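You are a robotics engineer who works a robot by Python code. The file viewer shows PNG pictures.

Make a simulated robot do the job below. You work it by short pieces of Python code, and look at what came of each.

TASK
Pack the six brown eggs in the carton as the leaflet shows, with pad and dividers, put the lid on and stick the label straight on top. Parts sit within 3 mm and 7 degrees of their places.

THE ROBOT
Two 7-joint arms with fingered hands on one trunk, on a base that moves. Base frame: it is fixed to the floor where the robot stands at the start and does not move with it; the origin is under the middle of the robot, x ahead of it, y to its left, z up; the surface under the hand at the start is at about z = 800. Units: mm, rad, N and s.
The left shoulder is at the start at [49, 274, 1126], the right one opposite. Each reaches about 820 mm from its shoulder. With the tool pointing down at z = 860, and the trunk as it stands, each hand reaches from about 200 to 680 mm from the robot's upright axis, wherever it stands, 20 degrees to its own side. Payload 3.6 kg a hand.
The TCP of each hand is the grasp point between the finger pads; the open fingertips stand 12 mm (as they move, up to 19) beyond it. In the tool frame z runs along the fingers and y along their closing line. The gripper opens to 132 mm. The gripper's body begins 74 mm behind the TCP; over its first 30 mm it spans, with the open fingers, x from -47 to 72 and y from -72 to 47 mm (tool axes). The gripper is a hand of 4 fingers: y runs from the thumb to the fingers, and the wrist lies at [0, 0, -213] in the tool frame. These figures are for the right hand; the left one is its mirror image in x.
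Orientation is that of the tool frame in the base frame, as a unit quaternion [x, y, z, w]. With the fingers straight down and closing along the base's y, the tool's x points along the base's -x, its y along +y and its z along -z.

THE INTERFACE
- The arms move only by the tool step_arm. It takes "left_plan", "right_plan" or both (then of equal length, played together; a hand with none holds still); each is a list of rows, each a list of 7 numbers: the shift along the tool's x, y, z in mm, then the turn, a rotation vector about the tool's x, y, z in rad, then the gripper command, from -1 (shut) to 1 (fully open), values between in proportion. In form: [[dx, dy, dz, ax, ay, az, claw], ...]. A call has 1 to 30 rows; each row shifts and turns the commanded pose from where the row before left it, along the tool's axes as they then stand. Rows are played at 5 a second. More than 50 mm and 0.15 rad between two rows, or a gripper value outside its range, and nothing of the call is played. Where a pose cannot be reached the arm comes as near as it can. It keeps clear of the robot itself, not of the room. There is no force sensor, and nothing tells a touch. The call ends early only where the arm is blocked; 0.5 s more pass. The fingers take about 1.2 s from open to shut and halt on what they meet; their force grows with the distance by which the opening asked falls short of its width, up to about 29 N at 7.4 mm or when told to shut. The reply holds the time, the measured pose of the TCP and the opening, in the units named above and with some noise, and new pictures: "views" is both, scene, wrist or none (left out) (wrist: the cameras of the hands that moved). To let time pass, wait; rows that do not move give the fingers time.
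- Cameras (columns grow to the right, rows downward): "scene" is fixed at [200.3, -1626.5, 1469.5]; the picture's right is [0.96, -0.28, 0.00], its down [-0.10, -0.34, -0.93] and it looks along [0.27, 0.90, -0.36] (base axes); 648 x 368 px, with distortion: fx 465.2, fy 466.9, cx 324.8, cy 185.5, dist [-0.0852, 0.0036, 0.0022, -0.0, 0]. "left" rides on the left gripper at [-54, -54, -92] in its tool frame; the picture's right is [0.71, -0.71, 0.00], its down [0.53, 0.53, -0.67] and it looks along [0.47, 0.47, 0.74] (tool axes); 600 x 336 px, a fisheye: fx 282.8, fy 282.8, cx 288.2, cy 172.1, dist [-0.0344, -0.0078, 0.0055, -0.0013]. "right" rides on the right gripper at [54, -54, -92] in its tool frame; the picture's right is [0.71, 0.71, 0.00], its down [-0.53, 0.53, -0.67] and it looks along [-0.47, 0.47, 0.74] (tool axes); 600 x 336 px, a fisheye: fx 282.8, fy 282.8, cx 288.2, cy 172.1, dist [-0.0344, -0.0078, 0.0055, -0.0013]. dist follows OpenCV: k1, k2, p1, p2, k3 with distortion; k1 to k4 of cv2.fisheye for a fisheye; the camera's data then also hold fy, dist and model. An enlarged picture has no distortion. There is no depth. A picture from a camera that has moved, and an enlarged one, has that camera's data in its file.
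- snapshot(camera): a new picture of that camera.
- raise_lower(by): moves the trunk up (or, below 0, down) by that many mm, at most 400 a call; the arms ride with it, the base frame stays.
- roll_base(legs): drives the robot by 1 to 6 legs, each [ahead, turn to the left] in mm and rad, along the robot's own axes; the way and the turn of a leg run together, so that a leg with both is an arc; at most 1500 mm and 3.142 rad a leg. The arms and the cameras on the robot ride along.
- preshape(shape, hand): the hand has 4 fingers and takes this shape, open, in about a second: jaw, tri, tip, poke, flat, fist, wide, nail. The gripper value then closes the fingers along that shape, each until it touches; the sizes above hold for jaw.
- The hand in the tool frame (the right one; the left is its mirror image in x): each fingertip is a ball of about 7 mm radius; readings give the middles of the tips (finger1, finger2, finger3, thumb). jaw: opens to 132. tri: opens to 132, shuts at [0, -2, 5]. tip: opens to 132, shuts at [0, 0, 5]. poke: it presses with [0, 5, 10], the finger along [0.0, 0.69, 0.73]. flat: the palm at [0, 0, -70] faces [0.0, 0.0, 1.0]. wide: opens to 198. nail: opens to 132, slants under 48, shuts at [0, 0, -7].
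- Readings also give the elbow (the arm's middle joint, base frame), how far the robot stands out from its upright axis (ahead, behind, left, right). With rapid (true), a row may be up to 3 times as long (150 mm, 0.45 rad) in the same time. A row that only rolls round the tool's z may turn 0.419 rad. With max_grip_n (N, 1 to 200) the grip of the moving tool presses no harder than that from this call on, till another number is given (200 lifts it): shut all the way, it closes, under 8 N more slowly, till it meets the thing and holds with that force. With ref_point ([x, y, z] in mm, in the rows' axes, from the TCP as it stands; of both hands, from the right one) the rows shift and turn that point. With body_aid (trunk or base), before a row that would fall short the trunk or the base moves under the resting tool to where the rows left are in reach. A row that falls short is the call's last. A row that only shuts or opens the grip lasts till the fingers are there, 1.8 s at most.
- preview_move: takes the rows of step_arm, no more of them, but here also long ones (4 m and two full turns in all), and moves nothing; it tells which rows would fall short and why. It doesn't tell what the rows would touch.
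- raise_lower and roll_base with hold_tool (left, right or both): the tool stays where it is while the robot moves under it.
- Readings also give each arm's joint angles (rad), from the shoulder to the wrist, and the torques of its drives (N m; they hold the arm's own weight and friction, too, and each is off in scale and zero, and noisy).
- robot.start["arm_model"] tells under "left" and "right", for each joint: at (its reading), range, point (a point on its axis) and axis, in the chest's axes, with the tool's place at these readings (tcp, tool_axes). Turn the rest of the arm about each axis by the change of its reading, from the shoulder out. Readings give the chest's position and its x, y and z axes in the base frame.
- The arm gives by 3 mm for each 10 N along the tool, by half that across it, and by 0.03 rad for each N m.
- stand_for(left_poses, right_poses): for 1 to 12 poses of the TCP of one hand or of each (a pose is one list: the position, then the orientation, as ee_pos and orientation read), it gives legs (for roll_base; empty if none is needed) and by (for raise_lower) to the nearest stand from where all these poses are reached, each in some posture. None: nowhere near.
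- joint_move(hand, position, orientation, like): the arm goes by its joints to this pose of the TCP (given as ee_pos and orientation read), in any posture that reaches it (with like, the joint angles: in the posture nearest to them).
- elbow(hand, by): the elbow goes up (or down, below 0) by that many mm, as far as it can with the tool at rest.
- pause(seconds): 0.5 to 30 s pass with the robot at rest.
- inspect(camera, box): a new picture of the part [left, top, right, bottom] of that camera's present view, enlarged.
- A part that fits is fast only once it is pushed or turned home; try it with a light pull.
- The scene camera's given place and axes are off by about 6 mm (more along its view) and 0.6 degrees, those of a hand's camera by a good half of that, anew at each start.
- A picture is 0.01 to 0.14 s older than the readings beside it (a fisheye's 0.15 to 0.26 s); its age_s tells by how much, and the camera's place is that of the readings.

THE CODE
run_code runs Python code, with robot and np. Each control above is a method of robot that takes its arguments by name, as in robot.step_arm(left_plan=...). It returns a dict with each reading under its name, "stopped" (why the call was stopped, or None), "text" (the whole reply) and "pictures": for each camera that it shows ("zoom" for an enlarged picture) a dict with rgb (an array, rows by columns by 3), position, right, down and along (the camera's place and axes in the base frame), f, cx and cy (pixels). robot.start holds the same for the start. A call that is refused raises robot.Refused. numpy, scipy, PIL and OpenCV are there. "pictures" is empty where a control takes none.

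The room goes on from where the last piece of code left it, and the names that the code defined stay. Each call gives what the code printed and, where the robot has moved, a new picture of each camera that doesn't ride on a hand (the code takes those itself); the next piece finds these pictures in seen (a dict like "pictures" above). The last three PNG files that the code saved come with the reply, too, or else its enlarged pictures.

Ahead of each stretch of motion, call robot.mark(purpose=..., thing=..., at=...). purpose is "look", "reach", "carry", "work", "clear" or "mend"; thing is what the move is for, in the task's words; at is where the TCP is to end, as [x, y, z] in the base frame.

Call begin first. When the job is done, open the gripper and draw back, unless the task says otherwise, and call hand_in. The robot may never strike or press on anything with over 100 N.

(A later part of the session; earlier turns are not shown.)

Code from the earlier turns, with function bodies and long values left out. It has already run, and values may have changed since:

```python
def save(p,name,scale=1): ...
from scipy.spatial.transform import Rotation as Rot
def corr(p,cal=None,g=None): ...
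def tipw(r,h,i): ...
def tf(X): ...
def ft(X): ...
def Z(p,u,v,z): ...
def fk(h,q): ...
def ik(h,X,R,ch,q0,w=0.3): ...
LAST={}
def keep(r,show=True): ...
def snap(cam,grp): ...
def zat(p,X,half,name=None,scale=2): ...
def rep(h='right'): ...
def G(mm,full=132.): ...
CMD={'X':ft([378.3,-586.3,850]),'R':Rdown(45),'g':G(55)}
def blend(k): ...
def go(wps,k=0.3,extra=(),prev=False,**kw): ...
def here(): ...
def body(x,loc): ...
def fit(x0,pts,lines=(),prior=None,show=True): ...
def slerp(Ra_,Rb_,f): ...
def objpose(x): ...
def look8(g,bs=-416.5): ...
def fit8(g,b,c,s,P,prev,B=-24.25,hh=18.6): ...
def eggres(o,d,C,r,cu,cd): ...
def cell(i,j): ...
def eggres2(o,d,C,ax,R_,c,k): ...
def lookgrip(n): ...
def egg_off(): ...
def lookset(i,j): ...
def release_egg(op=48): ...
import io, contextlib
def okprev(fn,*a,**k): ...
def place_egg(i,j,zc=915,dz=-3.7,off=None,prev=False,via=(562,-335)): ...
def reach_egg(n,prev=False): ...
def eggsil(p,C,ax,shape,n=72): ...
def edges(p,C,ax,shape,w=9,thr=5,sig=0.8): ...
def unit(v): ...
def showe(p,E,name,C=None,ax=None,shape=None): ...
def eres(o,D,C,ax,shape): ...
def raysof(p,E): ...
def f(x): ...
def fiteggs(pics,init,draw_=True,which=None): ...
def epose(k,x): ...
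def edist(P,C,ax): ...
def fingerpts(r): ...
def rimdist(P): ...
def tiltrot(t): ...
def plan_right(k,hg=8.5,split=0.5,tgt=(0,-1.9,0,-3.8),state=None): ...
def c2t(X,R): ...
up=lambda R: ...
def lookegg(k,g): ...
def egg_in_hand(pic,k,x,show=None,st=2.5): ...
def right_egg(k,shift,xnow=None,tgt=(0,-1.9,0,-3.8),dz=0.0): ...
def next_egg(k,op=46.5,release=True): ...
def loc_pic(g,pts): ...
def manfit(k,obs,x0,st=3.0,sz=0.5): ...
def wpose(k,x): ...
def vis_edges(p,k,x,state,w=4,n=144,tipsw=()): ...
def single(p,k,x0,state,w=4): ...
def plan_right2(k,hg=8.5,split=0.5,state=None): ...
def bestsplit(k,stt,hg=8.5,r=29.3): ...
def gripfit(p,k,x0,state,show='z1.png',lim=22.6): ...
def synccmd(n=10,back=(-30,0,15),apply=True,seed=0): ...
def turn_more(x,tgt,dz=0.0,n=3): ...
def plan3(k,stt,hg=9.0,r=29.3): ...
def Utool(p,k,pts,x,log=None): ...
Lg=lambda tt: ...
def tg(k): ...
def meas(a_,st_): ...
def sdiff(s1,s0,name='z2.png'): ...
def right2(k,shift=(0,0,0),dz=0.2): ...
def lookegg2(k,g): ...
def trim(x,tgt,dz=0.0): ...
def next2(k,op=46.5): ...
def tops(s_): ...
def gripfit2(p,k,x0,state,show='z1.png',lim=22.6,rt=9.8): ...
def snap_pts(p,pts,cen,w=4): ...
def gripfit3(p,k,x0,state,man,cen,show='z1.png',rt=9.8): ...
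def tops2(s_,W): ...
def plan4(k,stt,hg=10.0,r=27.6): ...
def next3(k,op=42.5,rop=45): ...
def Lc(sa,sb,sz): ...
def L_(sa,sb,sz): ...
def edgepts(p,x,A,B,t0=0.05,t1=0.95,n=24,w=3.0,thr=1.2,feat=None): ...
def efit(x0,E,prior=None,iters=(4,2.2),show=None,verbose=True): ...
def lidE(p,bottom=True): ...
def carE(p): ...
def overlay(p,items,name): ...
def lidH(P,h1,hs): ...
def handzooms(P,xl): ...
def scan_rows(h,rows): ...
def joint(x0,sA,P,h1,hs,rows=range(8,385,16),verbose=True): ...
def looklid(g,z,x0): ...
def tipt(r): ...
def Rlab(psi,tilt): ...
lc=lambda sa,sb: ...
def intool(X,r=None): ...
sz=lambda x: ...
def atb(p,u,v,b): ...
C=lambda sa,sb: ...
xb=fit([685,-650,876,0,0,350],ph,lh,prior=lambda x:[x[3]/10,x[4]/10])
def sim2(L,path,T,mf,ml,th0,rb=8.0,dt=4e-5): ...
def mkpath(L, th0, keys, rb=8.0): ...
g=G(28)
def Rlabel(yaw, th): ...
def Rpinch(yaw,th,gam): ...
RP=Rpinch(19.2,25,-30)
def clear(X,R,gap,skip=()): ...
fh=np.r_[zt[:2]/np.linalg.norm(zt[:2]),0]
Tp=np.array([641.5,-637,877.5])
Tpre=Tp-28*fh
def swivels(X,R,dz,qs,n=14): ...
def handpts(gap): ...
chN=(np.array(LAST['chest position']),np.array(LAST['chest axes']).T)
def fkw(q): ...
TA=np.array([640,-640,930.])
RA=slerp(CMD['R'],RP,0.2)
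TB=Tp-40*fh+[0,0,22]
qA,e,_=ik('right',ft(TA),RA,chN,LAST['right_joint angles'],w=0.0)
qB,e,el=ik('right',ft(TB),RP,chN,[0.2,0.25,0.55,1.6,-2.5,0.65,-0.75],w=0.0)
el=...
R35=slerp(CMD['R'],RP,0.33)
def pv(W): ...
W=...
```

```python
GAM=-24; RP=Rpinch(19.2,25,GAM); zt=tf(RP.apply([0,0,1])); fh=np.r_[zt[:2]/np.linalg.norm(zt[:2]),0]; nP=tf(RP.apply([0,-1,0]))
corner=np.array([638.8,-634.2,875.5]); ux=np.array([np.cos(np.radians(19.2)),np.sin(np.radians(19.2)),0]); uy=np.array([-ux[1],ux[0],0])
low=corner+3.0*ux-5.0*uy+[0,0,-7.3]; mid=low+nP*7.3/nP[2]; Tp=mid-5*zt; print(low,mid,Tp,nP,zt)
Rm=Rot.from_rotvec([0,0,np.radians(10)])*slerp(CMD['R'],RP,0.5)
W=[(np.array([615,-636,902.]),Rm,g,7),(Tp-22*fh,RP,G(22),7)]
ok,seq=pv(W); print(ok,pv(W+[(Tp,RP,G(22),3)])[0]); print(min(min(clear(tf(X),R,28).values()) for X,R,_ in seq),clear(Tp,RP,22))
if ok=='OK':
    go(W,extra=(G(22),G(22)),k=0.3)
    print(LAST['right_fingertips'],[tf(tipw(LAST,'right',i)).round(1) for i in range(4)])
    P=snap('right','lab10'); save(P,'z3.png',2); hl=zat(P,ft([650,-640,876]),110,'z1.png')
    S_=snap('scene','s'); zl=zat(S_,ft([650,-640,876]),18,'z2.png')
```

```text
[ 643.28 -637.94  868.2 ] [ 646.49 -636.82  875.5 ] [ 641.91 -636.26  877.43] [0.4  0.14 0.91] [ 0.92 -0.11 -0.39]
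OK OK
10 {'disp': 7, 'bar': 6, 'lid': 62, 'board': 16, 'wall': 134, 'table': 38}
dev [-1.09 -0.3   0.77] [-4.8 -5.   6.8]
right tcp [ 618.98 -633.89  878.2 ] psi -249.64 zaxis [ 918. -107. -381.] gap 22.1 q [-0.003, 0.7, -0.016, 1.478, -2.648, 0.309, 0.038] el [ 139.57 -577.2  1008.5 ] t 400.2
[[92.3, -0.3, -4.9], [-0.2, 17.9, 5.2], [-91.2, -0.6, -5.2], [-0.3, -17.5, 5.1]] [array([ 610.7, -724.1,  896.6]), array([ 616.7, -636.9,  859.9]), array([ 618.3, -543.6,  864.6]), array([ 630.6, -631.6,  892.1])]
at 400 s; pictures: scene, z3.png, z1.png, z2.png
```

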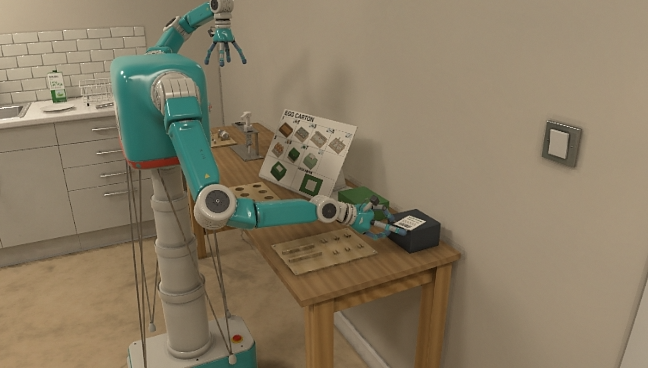

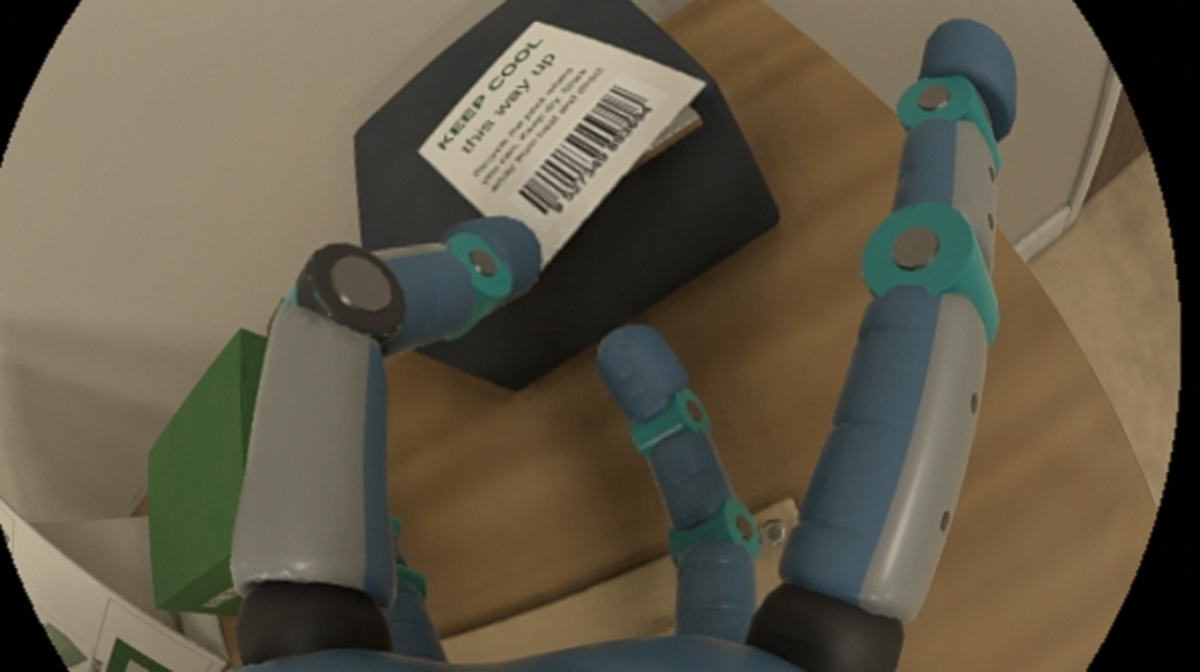

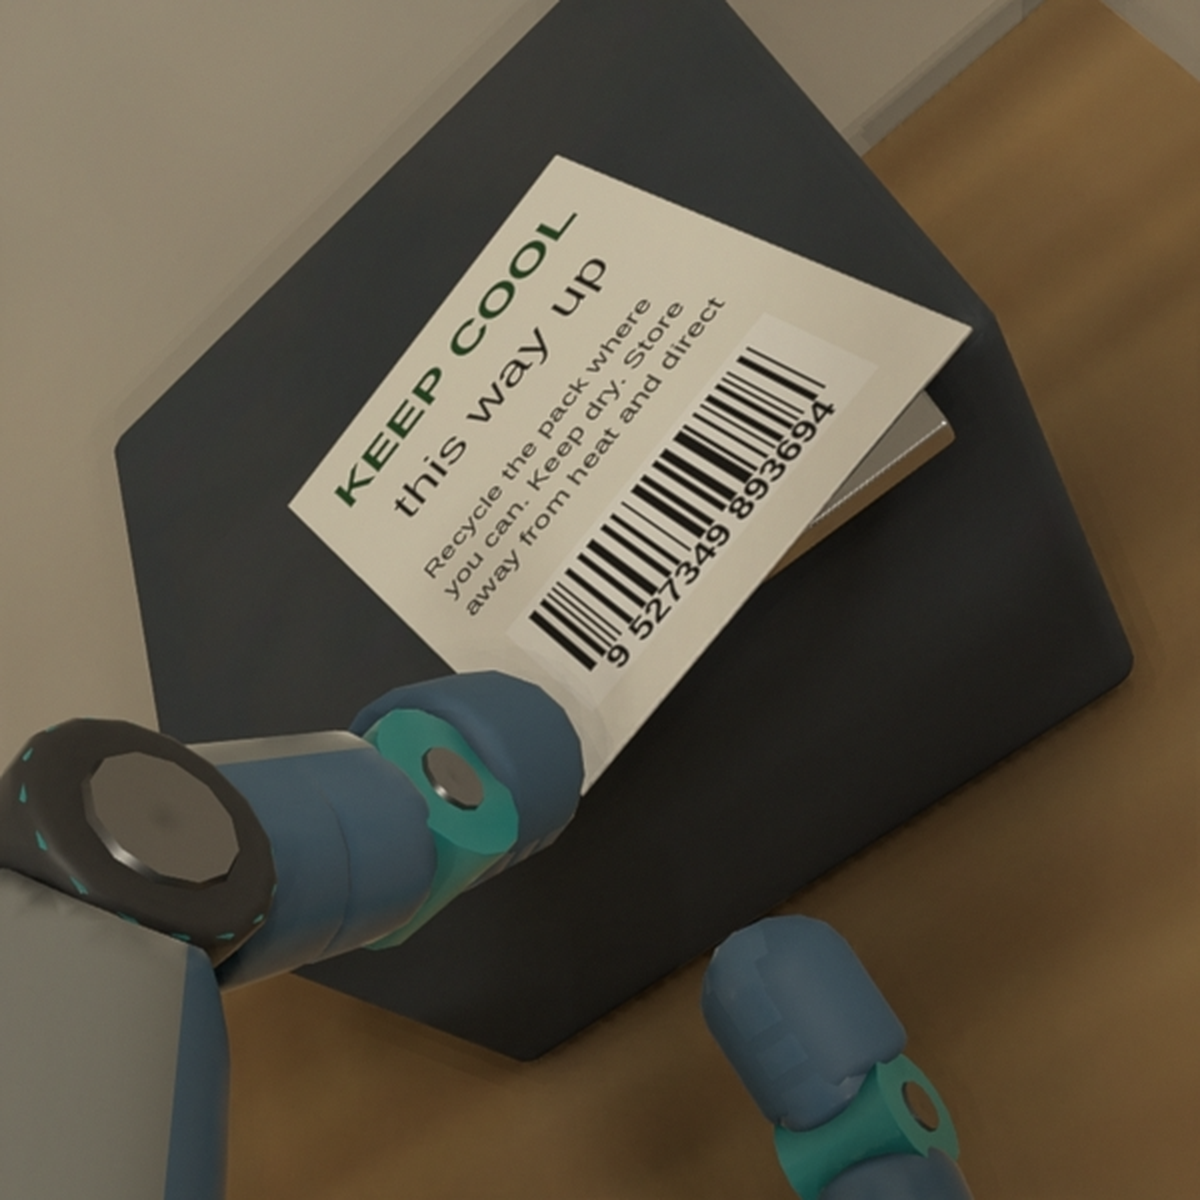

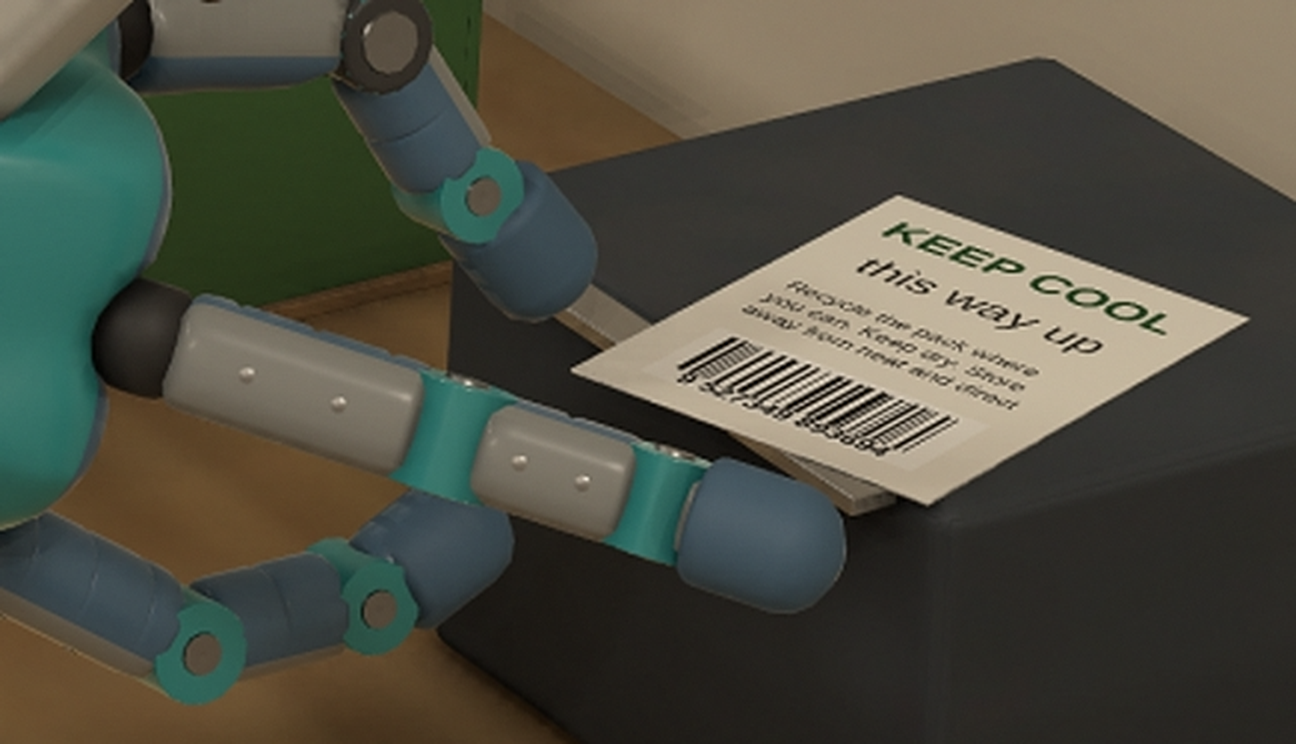

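```python
CT=np.array([55.4,-53.5,-87.2])
def tool_from(p):
    R=Rot.from_quat(LAST['right_orientation']); return np.array(corr(p)['position'])-R.apply(CT),R
ph=[(hl,556,155,C(1,-1)),(hl,288,506,C(1,1)),(hl,972,328,C(-1,-1))]
lh=[(hl,584,793,C(-1,1),C(-1,-1)),(hl,455,672,C(-1,1),C(1,1))]
xb3=fit(xb,ph,lh,prior=lambda x:[x[3]/5,x[4]/5])
Xt,Rt_=tool_from(hl); print('tool by picture',tf(Xt),'reading',tf(LAST['right_ee_pos']),'cmd',here())
print('corner',tf(body(xb3,C(-1,1))),'bar',[tf(Z(hl,u,v,xb3[2]-.6)).round(1) for u,v in [(945,423),(812,527)]])
overlay(hl,[(Xt+Rt_.apply(LAST['right_fingertips'][i]),(255,0,0)) for i in (1,3)]+[(body(xb3,C(-1,1)),(0,255,0))],'z1.png')
overlay(zl,[(tipw(LAST,'right',i),(255,0,0)) for i in (0,1,3)]+[(body(xb3,C(-1,1)),(0,255,0))],'z2.png')
```

```text
fit [ 686.88 -647.03  877.68   -0.22   -0.65  337.07] 
 res [ 0.  -0.1 -0.1  0.3  0.1  0.1  0.3 -0.1 -0.  -0.1] 
 sd [0.45 0.13 0.35 3.86 3.37 3.53]
tool by picture [ 619.58 -633.82  880.29] reading [ 618.98 -633.89  878.2 ] cmd [ 619.75 -633.68  877.66]
corner [ 639.21 -631.95  877.65] bar [array([ 651.6, -681.6,  877.1]), array([ 651. , -665.9,  877.1])]
at 400 s; pictures: z1.png, z2.png
```

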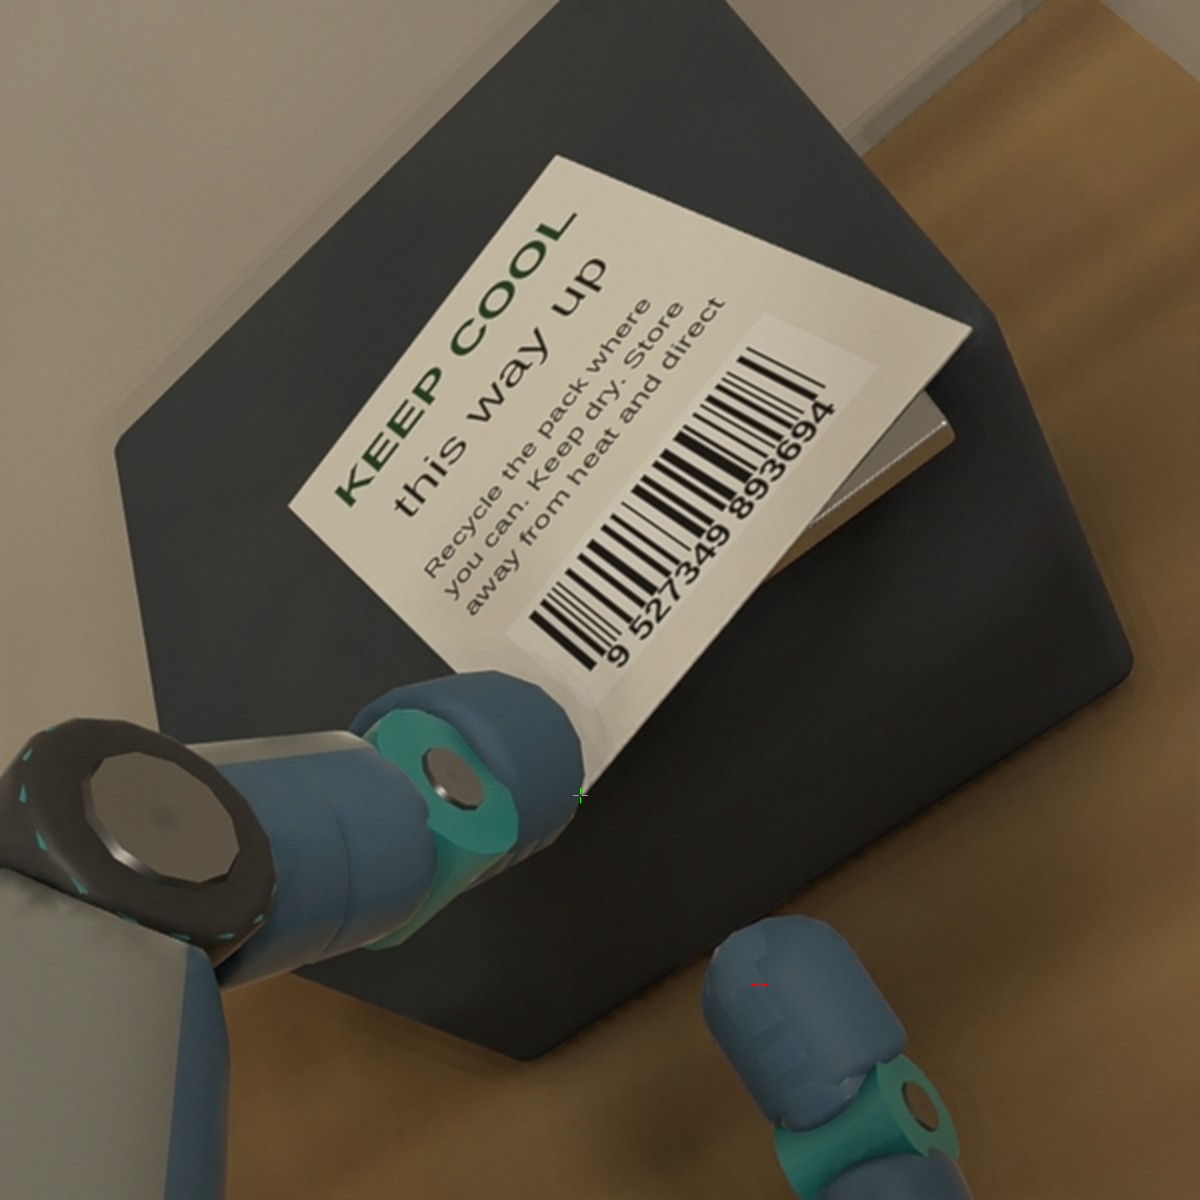

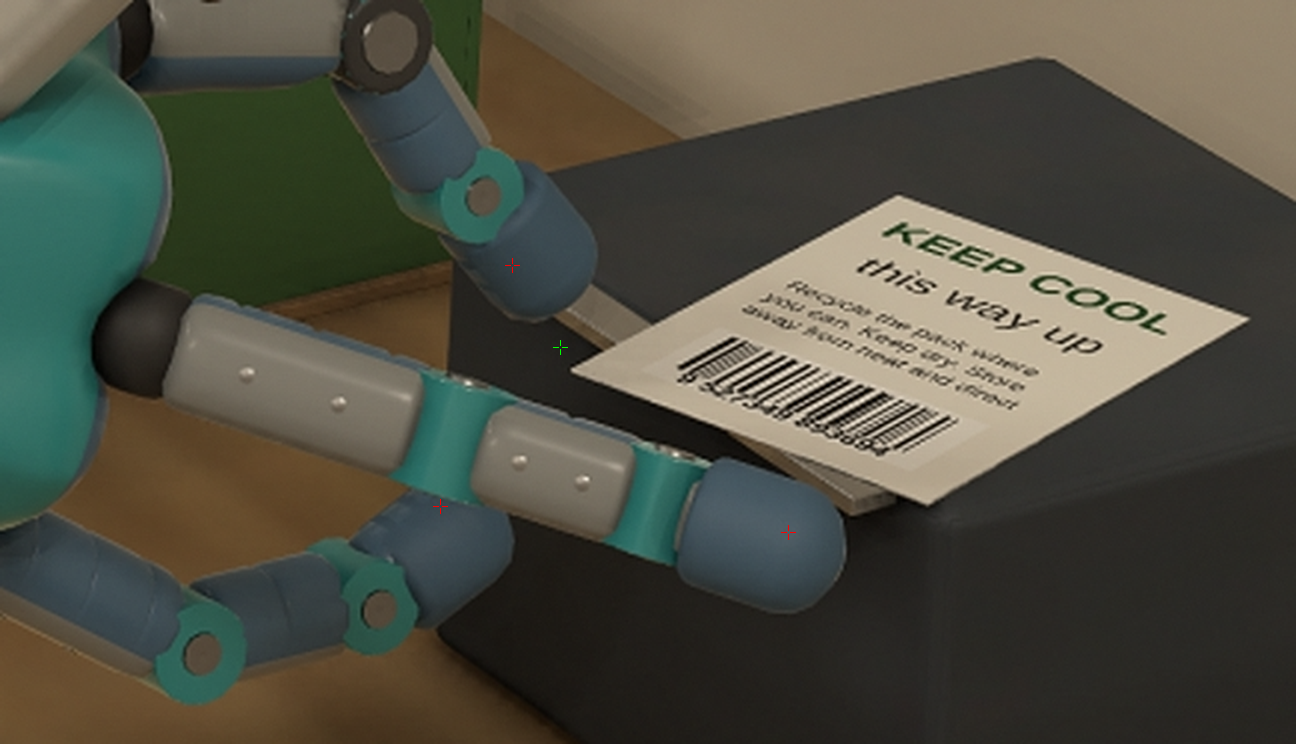

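```python
cor_rel=tf(body(xb3,C(-1,1)))-tf(Xt)
Ract=Rot.from_quat(LAST['right_orientation']); zt=tf(Ract.apply([0,0,1])); nP=tf(Ract.apply([0,-1,0]))
d=cor_rel+3.5*ux-5.0*uy+[0,0,-7.6]+nP*7.3/nP[2]-5*zt; print(d)
Tc=here()+d+0.5*np.array([0.0,0,0])
robot.mark(purpose='reach',thing='label (overhanging corner)',at=list(map(float,ft(Tc))))
go([(Tc,CMD['R'],G(14),5)],extra=(G(14),G(14)),k=0.0)
print(LAST['right_fingertips'],[tf(tipw(LAST,'right',i)).round(1) for i in (1,3)])
P=snap('right','lab11'); hl=zat(P,ft([655,-642,876]),115,'z1.png')
S_=snap('scene','s'); zl=zat(S_,ft([655,-640,876]),13,'z2.png')
```

```text
[23.15  0.01 -1.04]
dev [-0.48 -0.88  1.28] [-1.2 -1.8  4.1]
right tcp [ 642.42 -634.55  877.9 ] psi -250.00 zaxis [ 918. -107. -383.] gap 13.5 q [0.073, 0.681, -0.021, 1.398, -2.599, 0.312, -0.035] el [ 164.31 -573.31 1005.1 ] t 402.1
[[95.4, -0.2, -7.6], [-0.1, 13.1, 5.2], [-95.9, 0.6, -9.5], [-0.4, -13.0, 4.9]] [array([ 642. , -636.9,  864. ]), array([ 652.1, -632.8,  887.7])]
at 402 s; pictures: scene, z1.png, z2.png
```

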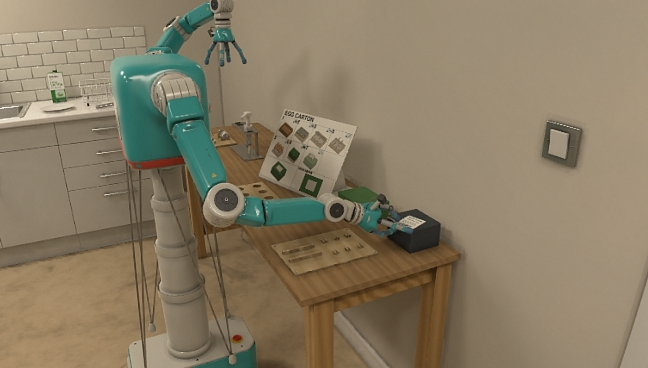

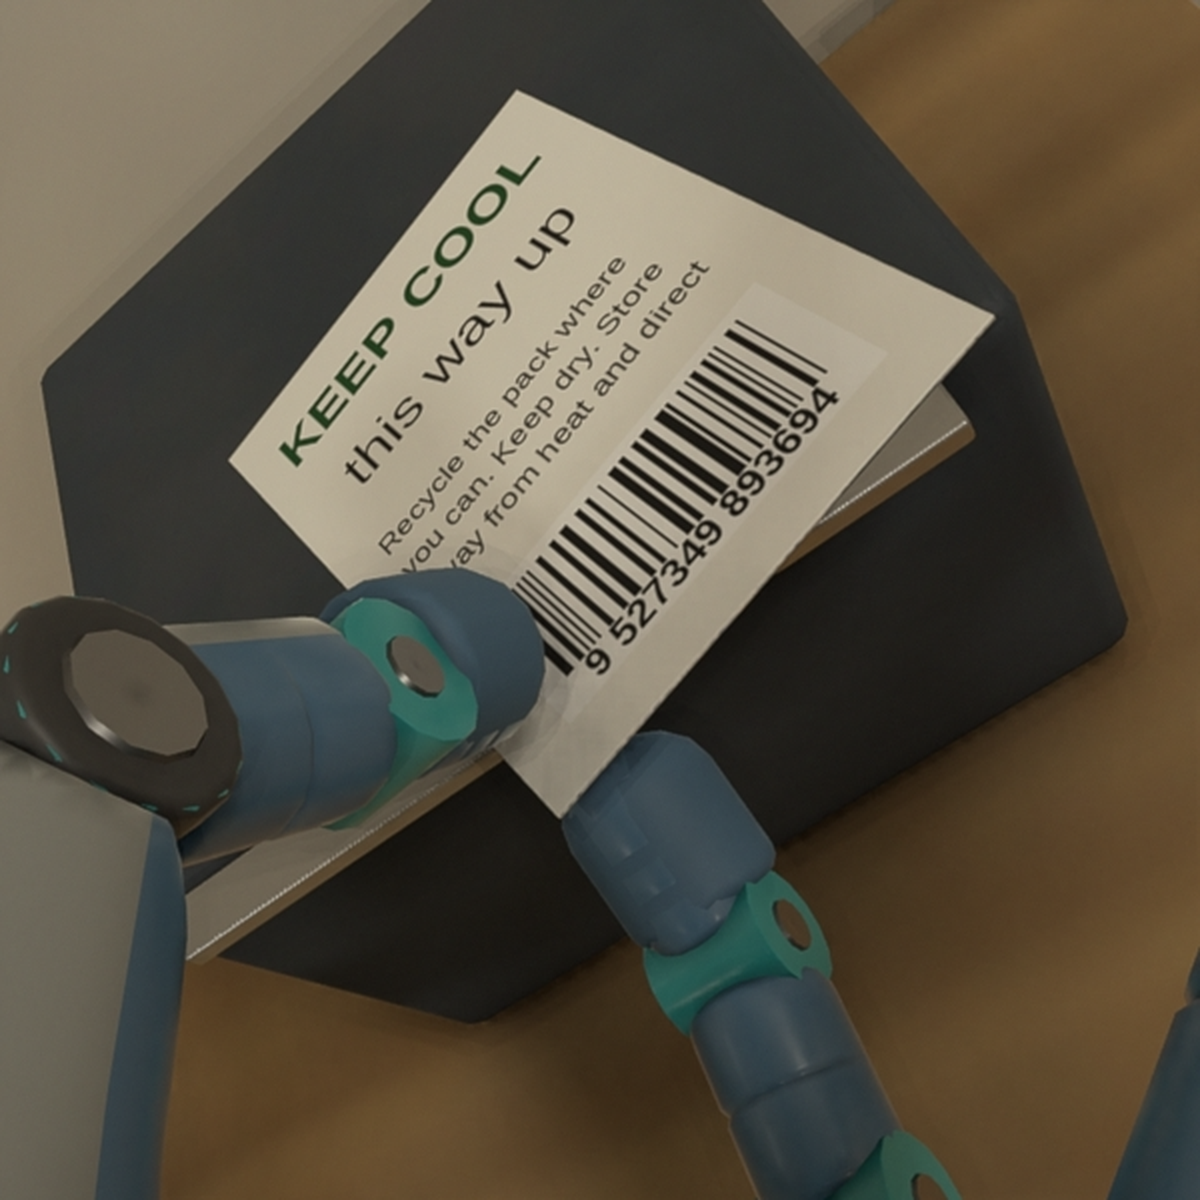

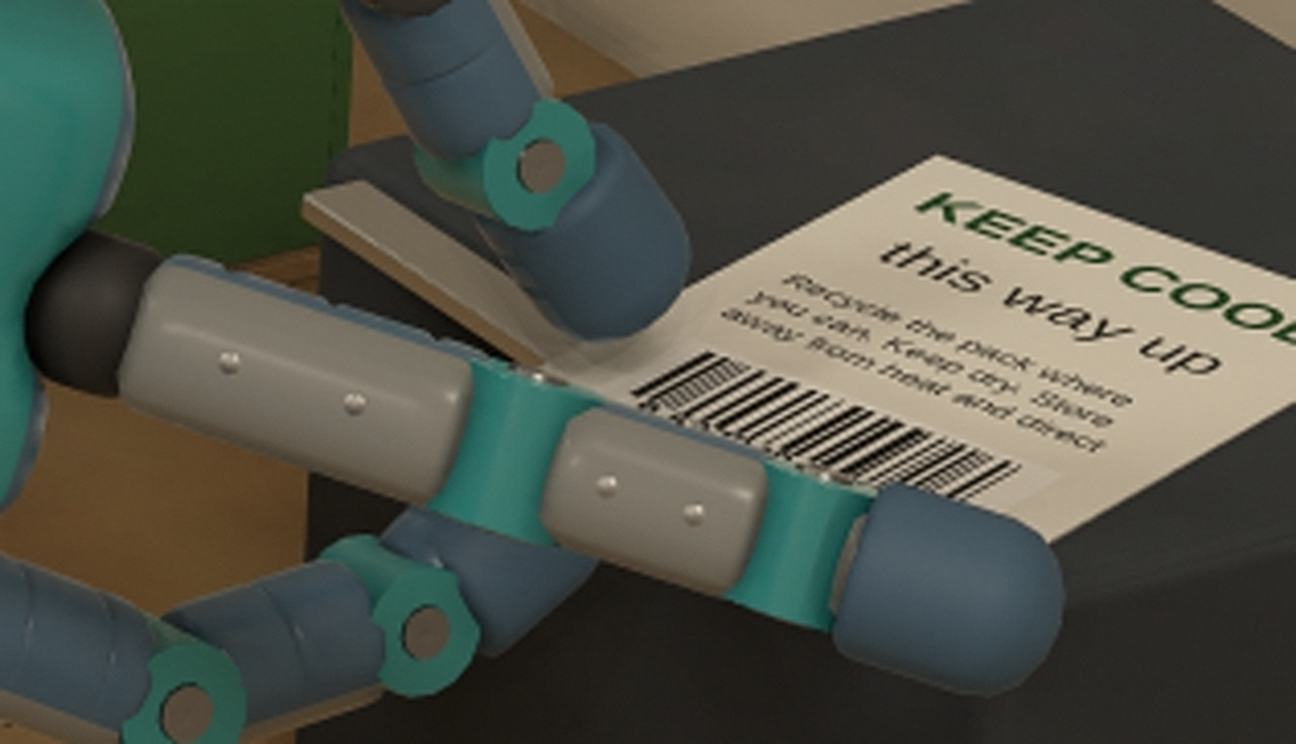

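```python
ph=[(hl,517,90,C(1,-1)),(hl,228,461,C(1,1)),(hl,994,315,C(-1,-1)),(hl,561,818,C(-1,1))]
xb4=fit(xb,ph,prior=lambda x:[x[3]/5,x[4]/5])
Xt,Rt_=tool_from(hl)
def inlab(x,X):
    Po,Ro=objpose(x); return Ro.inv().apply(X-Po)
for nm,p in [('low',[0,8.0,5]),('thumb',[0,-8.0,5]),('mid',[0,0,5])]: print(nm,inlab(xb4,Xt+Rt_.apply(p))-[-40,30,0])
print('low abs',tf(Xt+Rt_.apply([0,8,5])),'bar',[tf(Z(hl,u,v,xb4[2]-.6)).round(1) for u,v in [(966,423),(190,958)]])
```

```text
fit [ 687.89 -647.97  876.54   -0.39    0.76  337.77] 
 res [-0.6  0.   0.3 -0.   0.4  0.2 -0.2 -0.3 -0.1  0.2] 
 sd [0.3  0.13 0.3  3.87 3.35 2.78]
low [ 3.46 -4.61 -6.68]
thumb [10.18 -4.54  7.84]
mid [ 6.82 -4.58  0.58]
low abs [ 644.99 -636.13  869.88] bar [array([ 652.5, -682.5,  875.9]), array([ 651.4, -583.7,  875.9])]
at 402 s; pictures: none, as the robot has not moved
```

```python
go([(here()+[0,0,-0.7],CMD['R'],G(10),1)],extra=(-1,-1),k=0.0,max_grip_n=7)
print(LAST['right_fingertips'],LAST['right_joint torques'])
P=snap('right','lab12'); hl=zat(P,ft([655,-642,876]),115,'z1.png')
S_=snap('scene','s'); zl=zat(S_,ft([665,-640,878]),15,'z2.png')
```

```text
dev [ 1.59 -0.63  0.38] [-1.2 -1.8  4.1]
right tcp [ 644.49 -634.3   876.3 ] psi -250.00 zaxis [ 918. -107. -383.] gap 0.7 q [0.077, 0.681, -0.024, 1.391, -2.597, 0.307, -0.037] el [ 168.17 -573.89 1005.9 ] t 403.6
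[[86.9, 0.5, -2.1], [-0.3, 4.4, 4.5], [-91.3, 0.6, -4.8], [0.2, -6.2, 4.4]] [7.17, 9.31, 2.43, 3.91, 0.01, -0.38, -0.1]
at 404 s; pictures: scene, z1.png, z2.png
```

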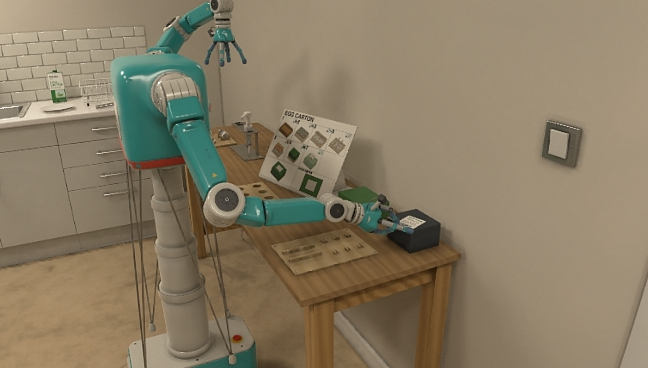

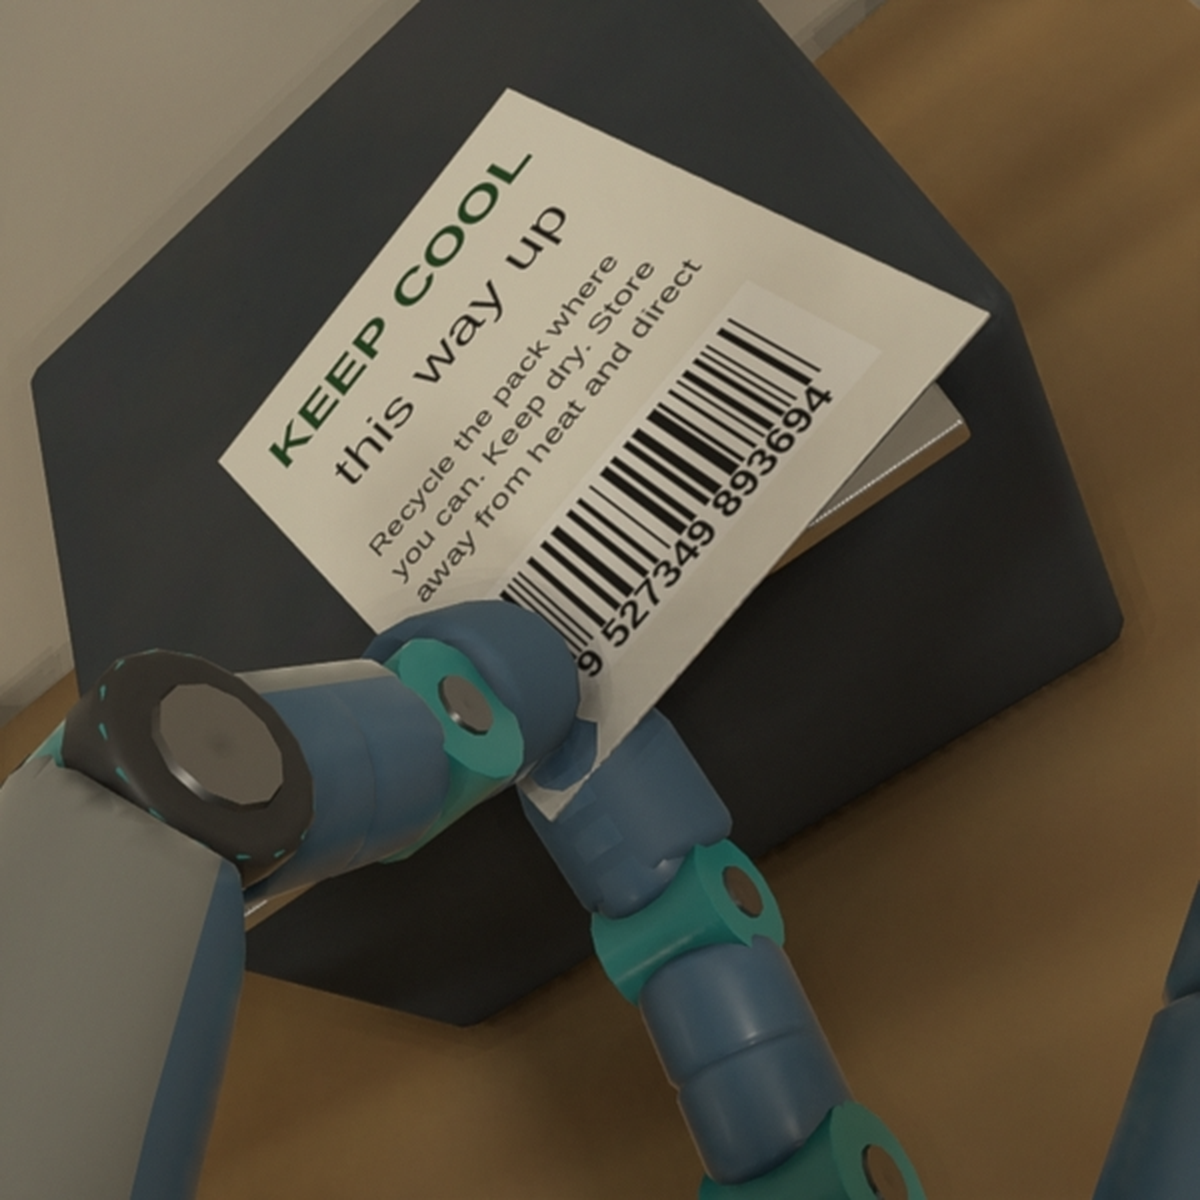

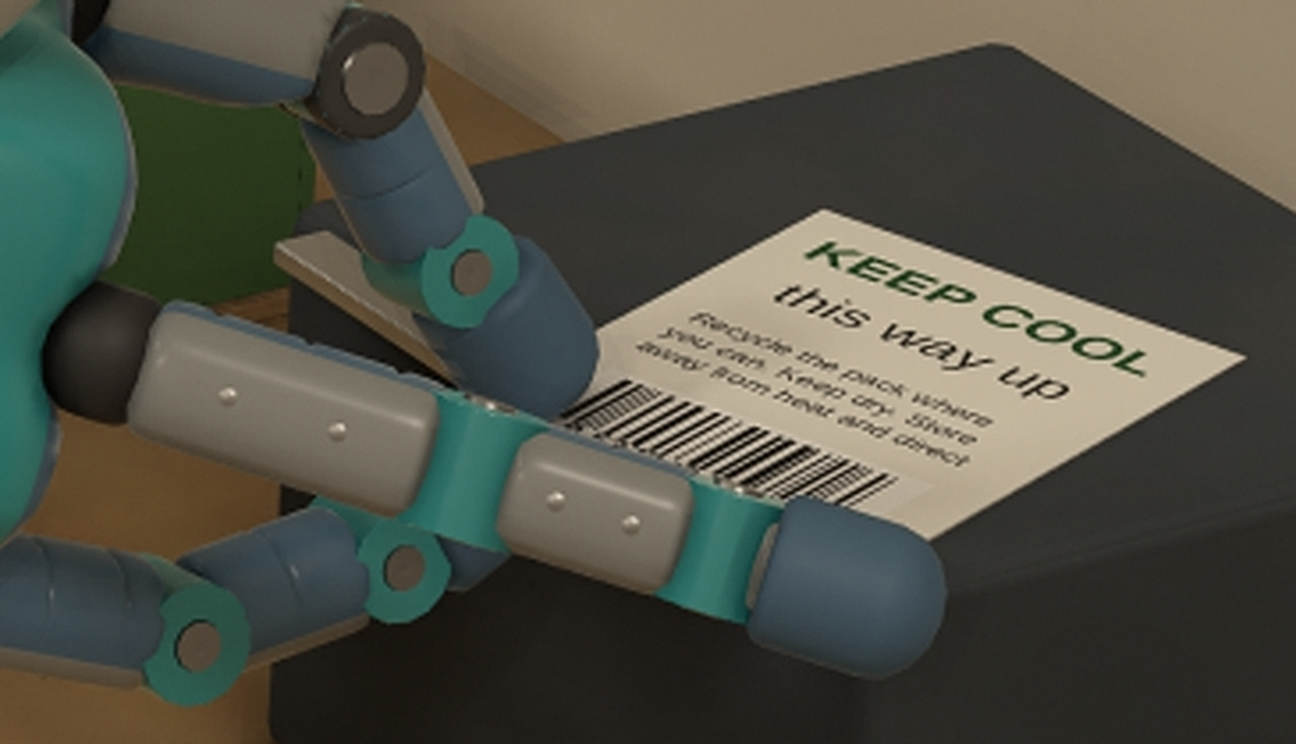

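```python
robot.mark(purpose='carry',thing='label (peel by the corner)',at=list(map(float,ft(here()+[0,0,10]))))
go([(here()+[0.3,0,10],CMD['R'],-1,5)],extra=(-1,-1),k=0.0)
print(LAST['right_fingertips'],LAST['right_joint torques'])
P=snap('right','lab13'); hl=zat(P,ft([655,-642,884]),115,'z1.png')
S_=snap('scene','s'); zl=zat(S_,ft([665,-640,880]),15,'z2.png')
```

```text
dev [ 0.48 -0.09 -2.22] [1.9 4.6 0. ]
right tcp [ 643.68 -633.75  883.7 ] psi -250.86 zaxis [ 915. -110. -389.] gap 0.3 q [0.068, 0.684, -0.007, 1.426, -2.601, 0.344, -0.03] el [ 163.35 -571.83 1008.8 ] t 405.2
[[82.7, -0.4, 1.5], [0.0, 7.9, 7.0], [-85.4, 0.1, 0.9], [-0.1, -1.7, 3.0]] [11.4, 12.01, 4.5, 6.74, -0.29, -1.98, -0.12]
at 405 s; pictures: scene, z1.png, z2.png
```

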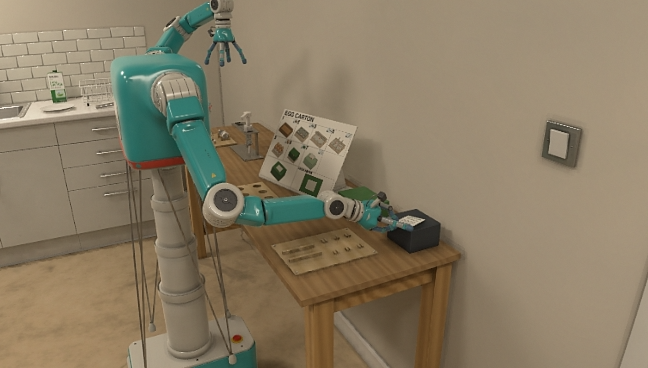

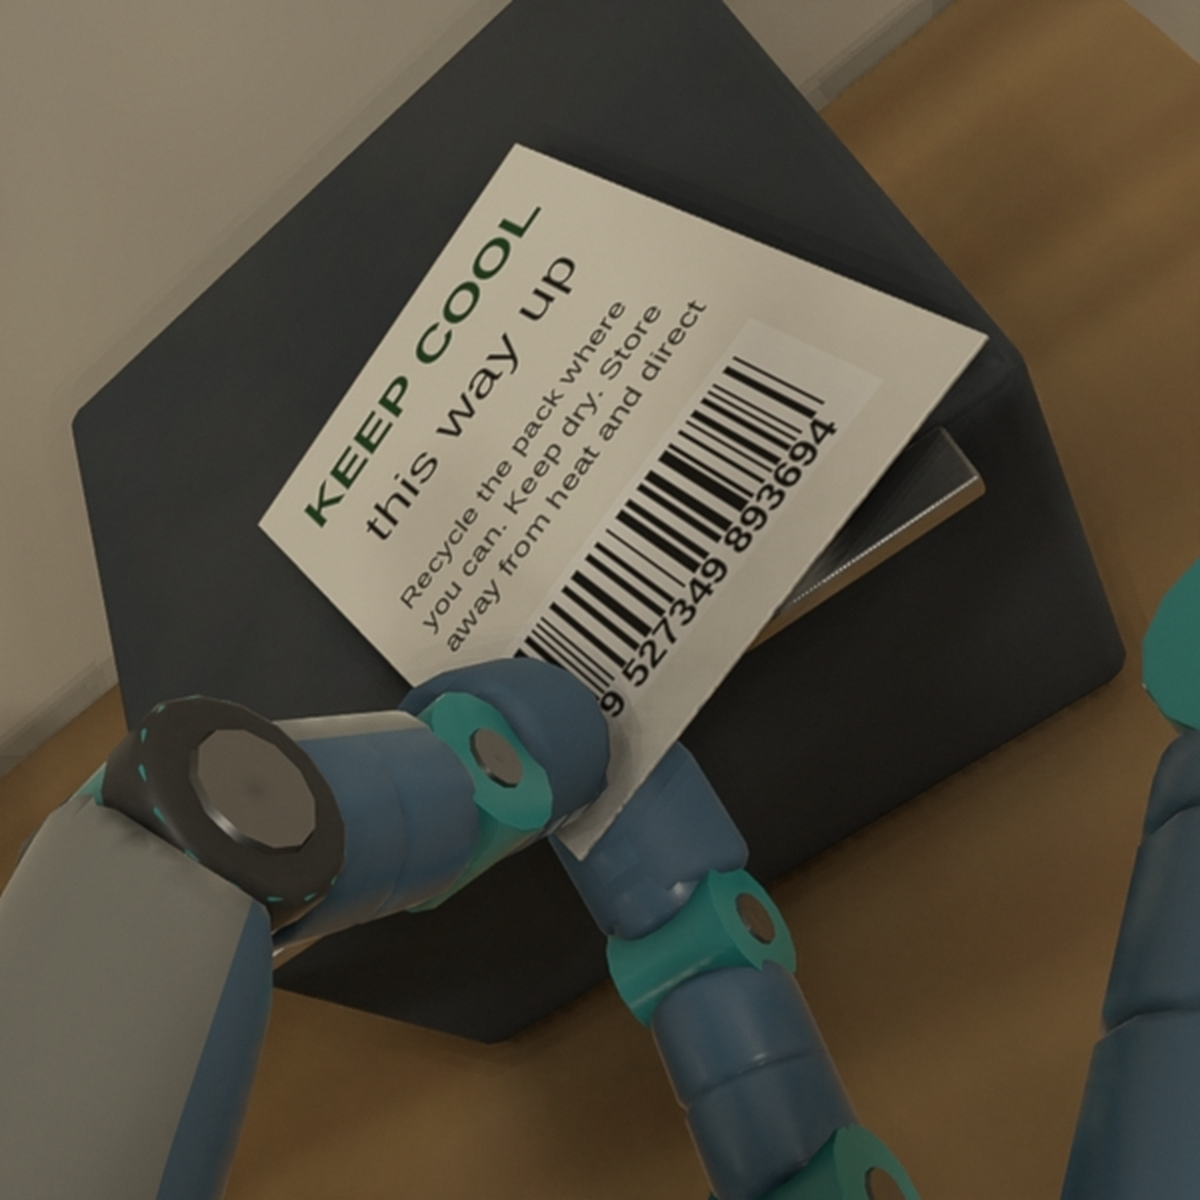

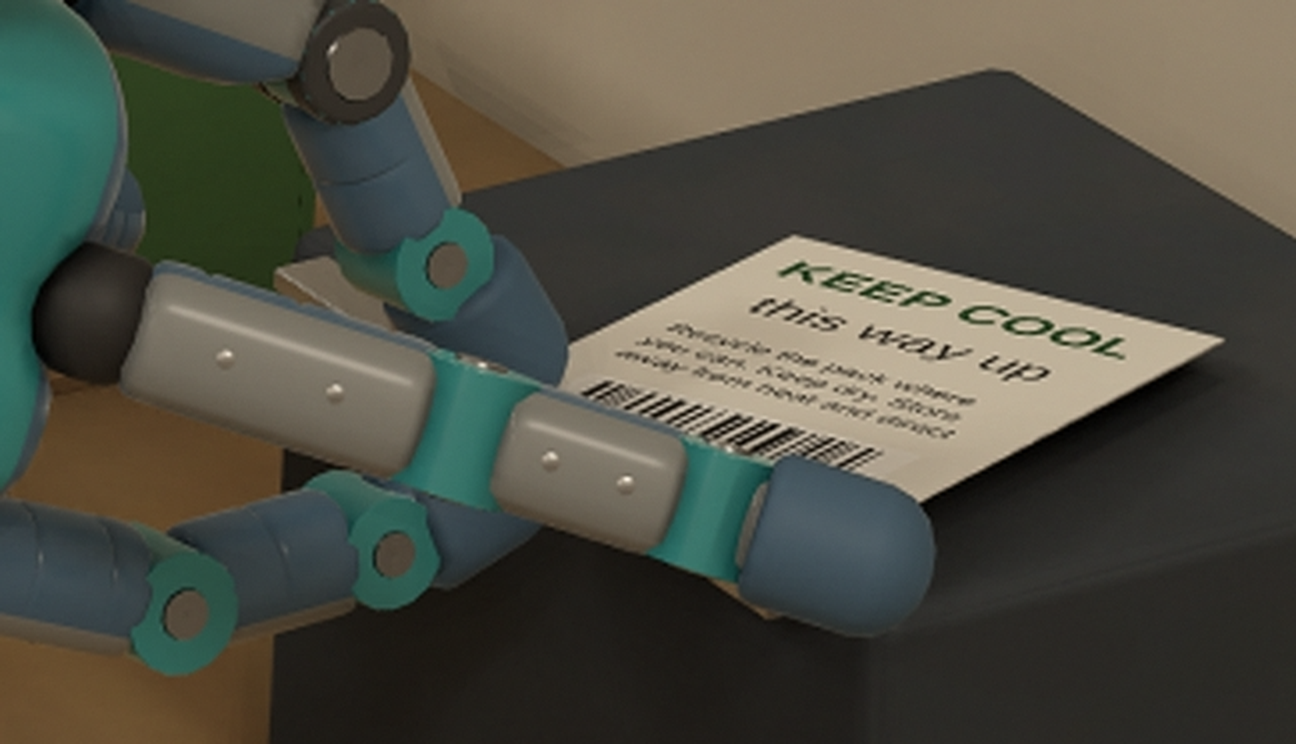

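```python
def labfit(hl,px,x0,lh=()):
    ph=[(hl,u,v,C(*c)) for c,(u,v) in px.items()]
    x=fit(x0,ph,lh); Xt,Rt_=tool_from(hl); T=np.array(LAST['right_fingertips'])
    Po,Ro=objpose(x); ex=tf(Ro.apply([1,0,0])); ey=tf(Ro.apply([0,1,0]))
    print(' yaw %.1f pitch %.1f roll %.1f'%(np.degrees(np.arctan2(ex[1],ex[0])),np.degrees(-np.arcsin(ex[2])),np.degrees(np.arcsin(ey[2]))),'corners',[tf(body(x,C(*c))).round(1) for c in[(-1,1),(-1,-1),(1,-1),(1,1)]])
    print(' finger',inlab(x,Xt+Rt_.apply(T[1])).round(1),'thumb',inlab(x,Xt+Rt_.apply(T[3])).round(1),'tool by pic',tf(Xt).round(1),'cmd',here().round(1))
    return x
xb5=labfit(hl,{(1,-1):(516,143),(1,1):(258,524),(-1,-1):(989,337),(-1,1):(581,860)},xb)
```

```text
fit [ 685.44 -646.03  880.73  -66.39   35.43  358.62] 
 res [ 0.  0. -0. -0. -0. -0.  0.  0.] 
 sd [0.29 0.12 0.3  5.85 4.18 2.84]
 yaw 20.5 pitch 2.7 roll -3.4 corners [array([ 637.5, -632. ,  880.8]), array([ 658.6, -688. ,  884.3]), array([ 733.4, -660.1,  880.6]), array([ 712.3, -604. ,  877.1])]
 finger [-32.9  24.4  -5.1] thumb [-32.5  25.5   5.3] tool by pic [ 642.7 -633.2  885.7] cmd [ 643.2 -633.7  885.9]
at 405 s; pictures: none, as the robot has not moved
```

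```python
h=here()
robot.mark(purpose='mend',thing='label (draw it out to overhang)',at=list(map(float,ft(h+[-19,3,-9]))))
go([(h+[-5,0.7,-3.5],CMD['R'],-1,2),(h+[-19,3,-4],CMD['R'],-1,4)],extra=(-1,-1),k=0.0)
print(LAST['right_fingertips'],LAST['right_joint torques'])
P=snap('right','lab14'); hl=zat(P,ft([636,-639,882]),115,'z1.png')
S_=snap('scene','s'); zl=zat(S_,ft([655,-640,880]),15,'z2.png')
```

```text
dev [-0.41 -1.83  0.58] [ 4.  -0.9 -1.1]
right tcp [ 623.79 -632.5   882.5 ] psi -250.95 zaxis [ 917. -110. -384.] gap 0.3 q [0.009, 0.67, 0.019, 1.487, -2.616, 0.346, -0.03] el [ 145.19 -572.9  1003.8 ] t 406.9
[[82.7, -0.4, 1.5], [-0.3, 6.5, 5.8], [-85.4, 0.1, 0.9], [-0.1, -1.7, 3.0]] [6.77, 9.43, 2.36, 4.3, -0.02, -0.6, -0.1]
at 407 s; pictures: scene, z1.png, z2.png
```

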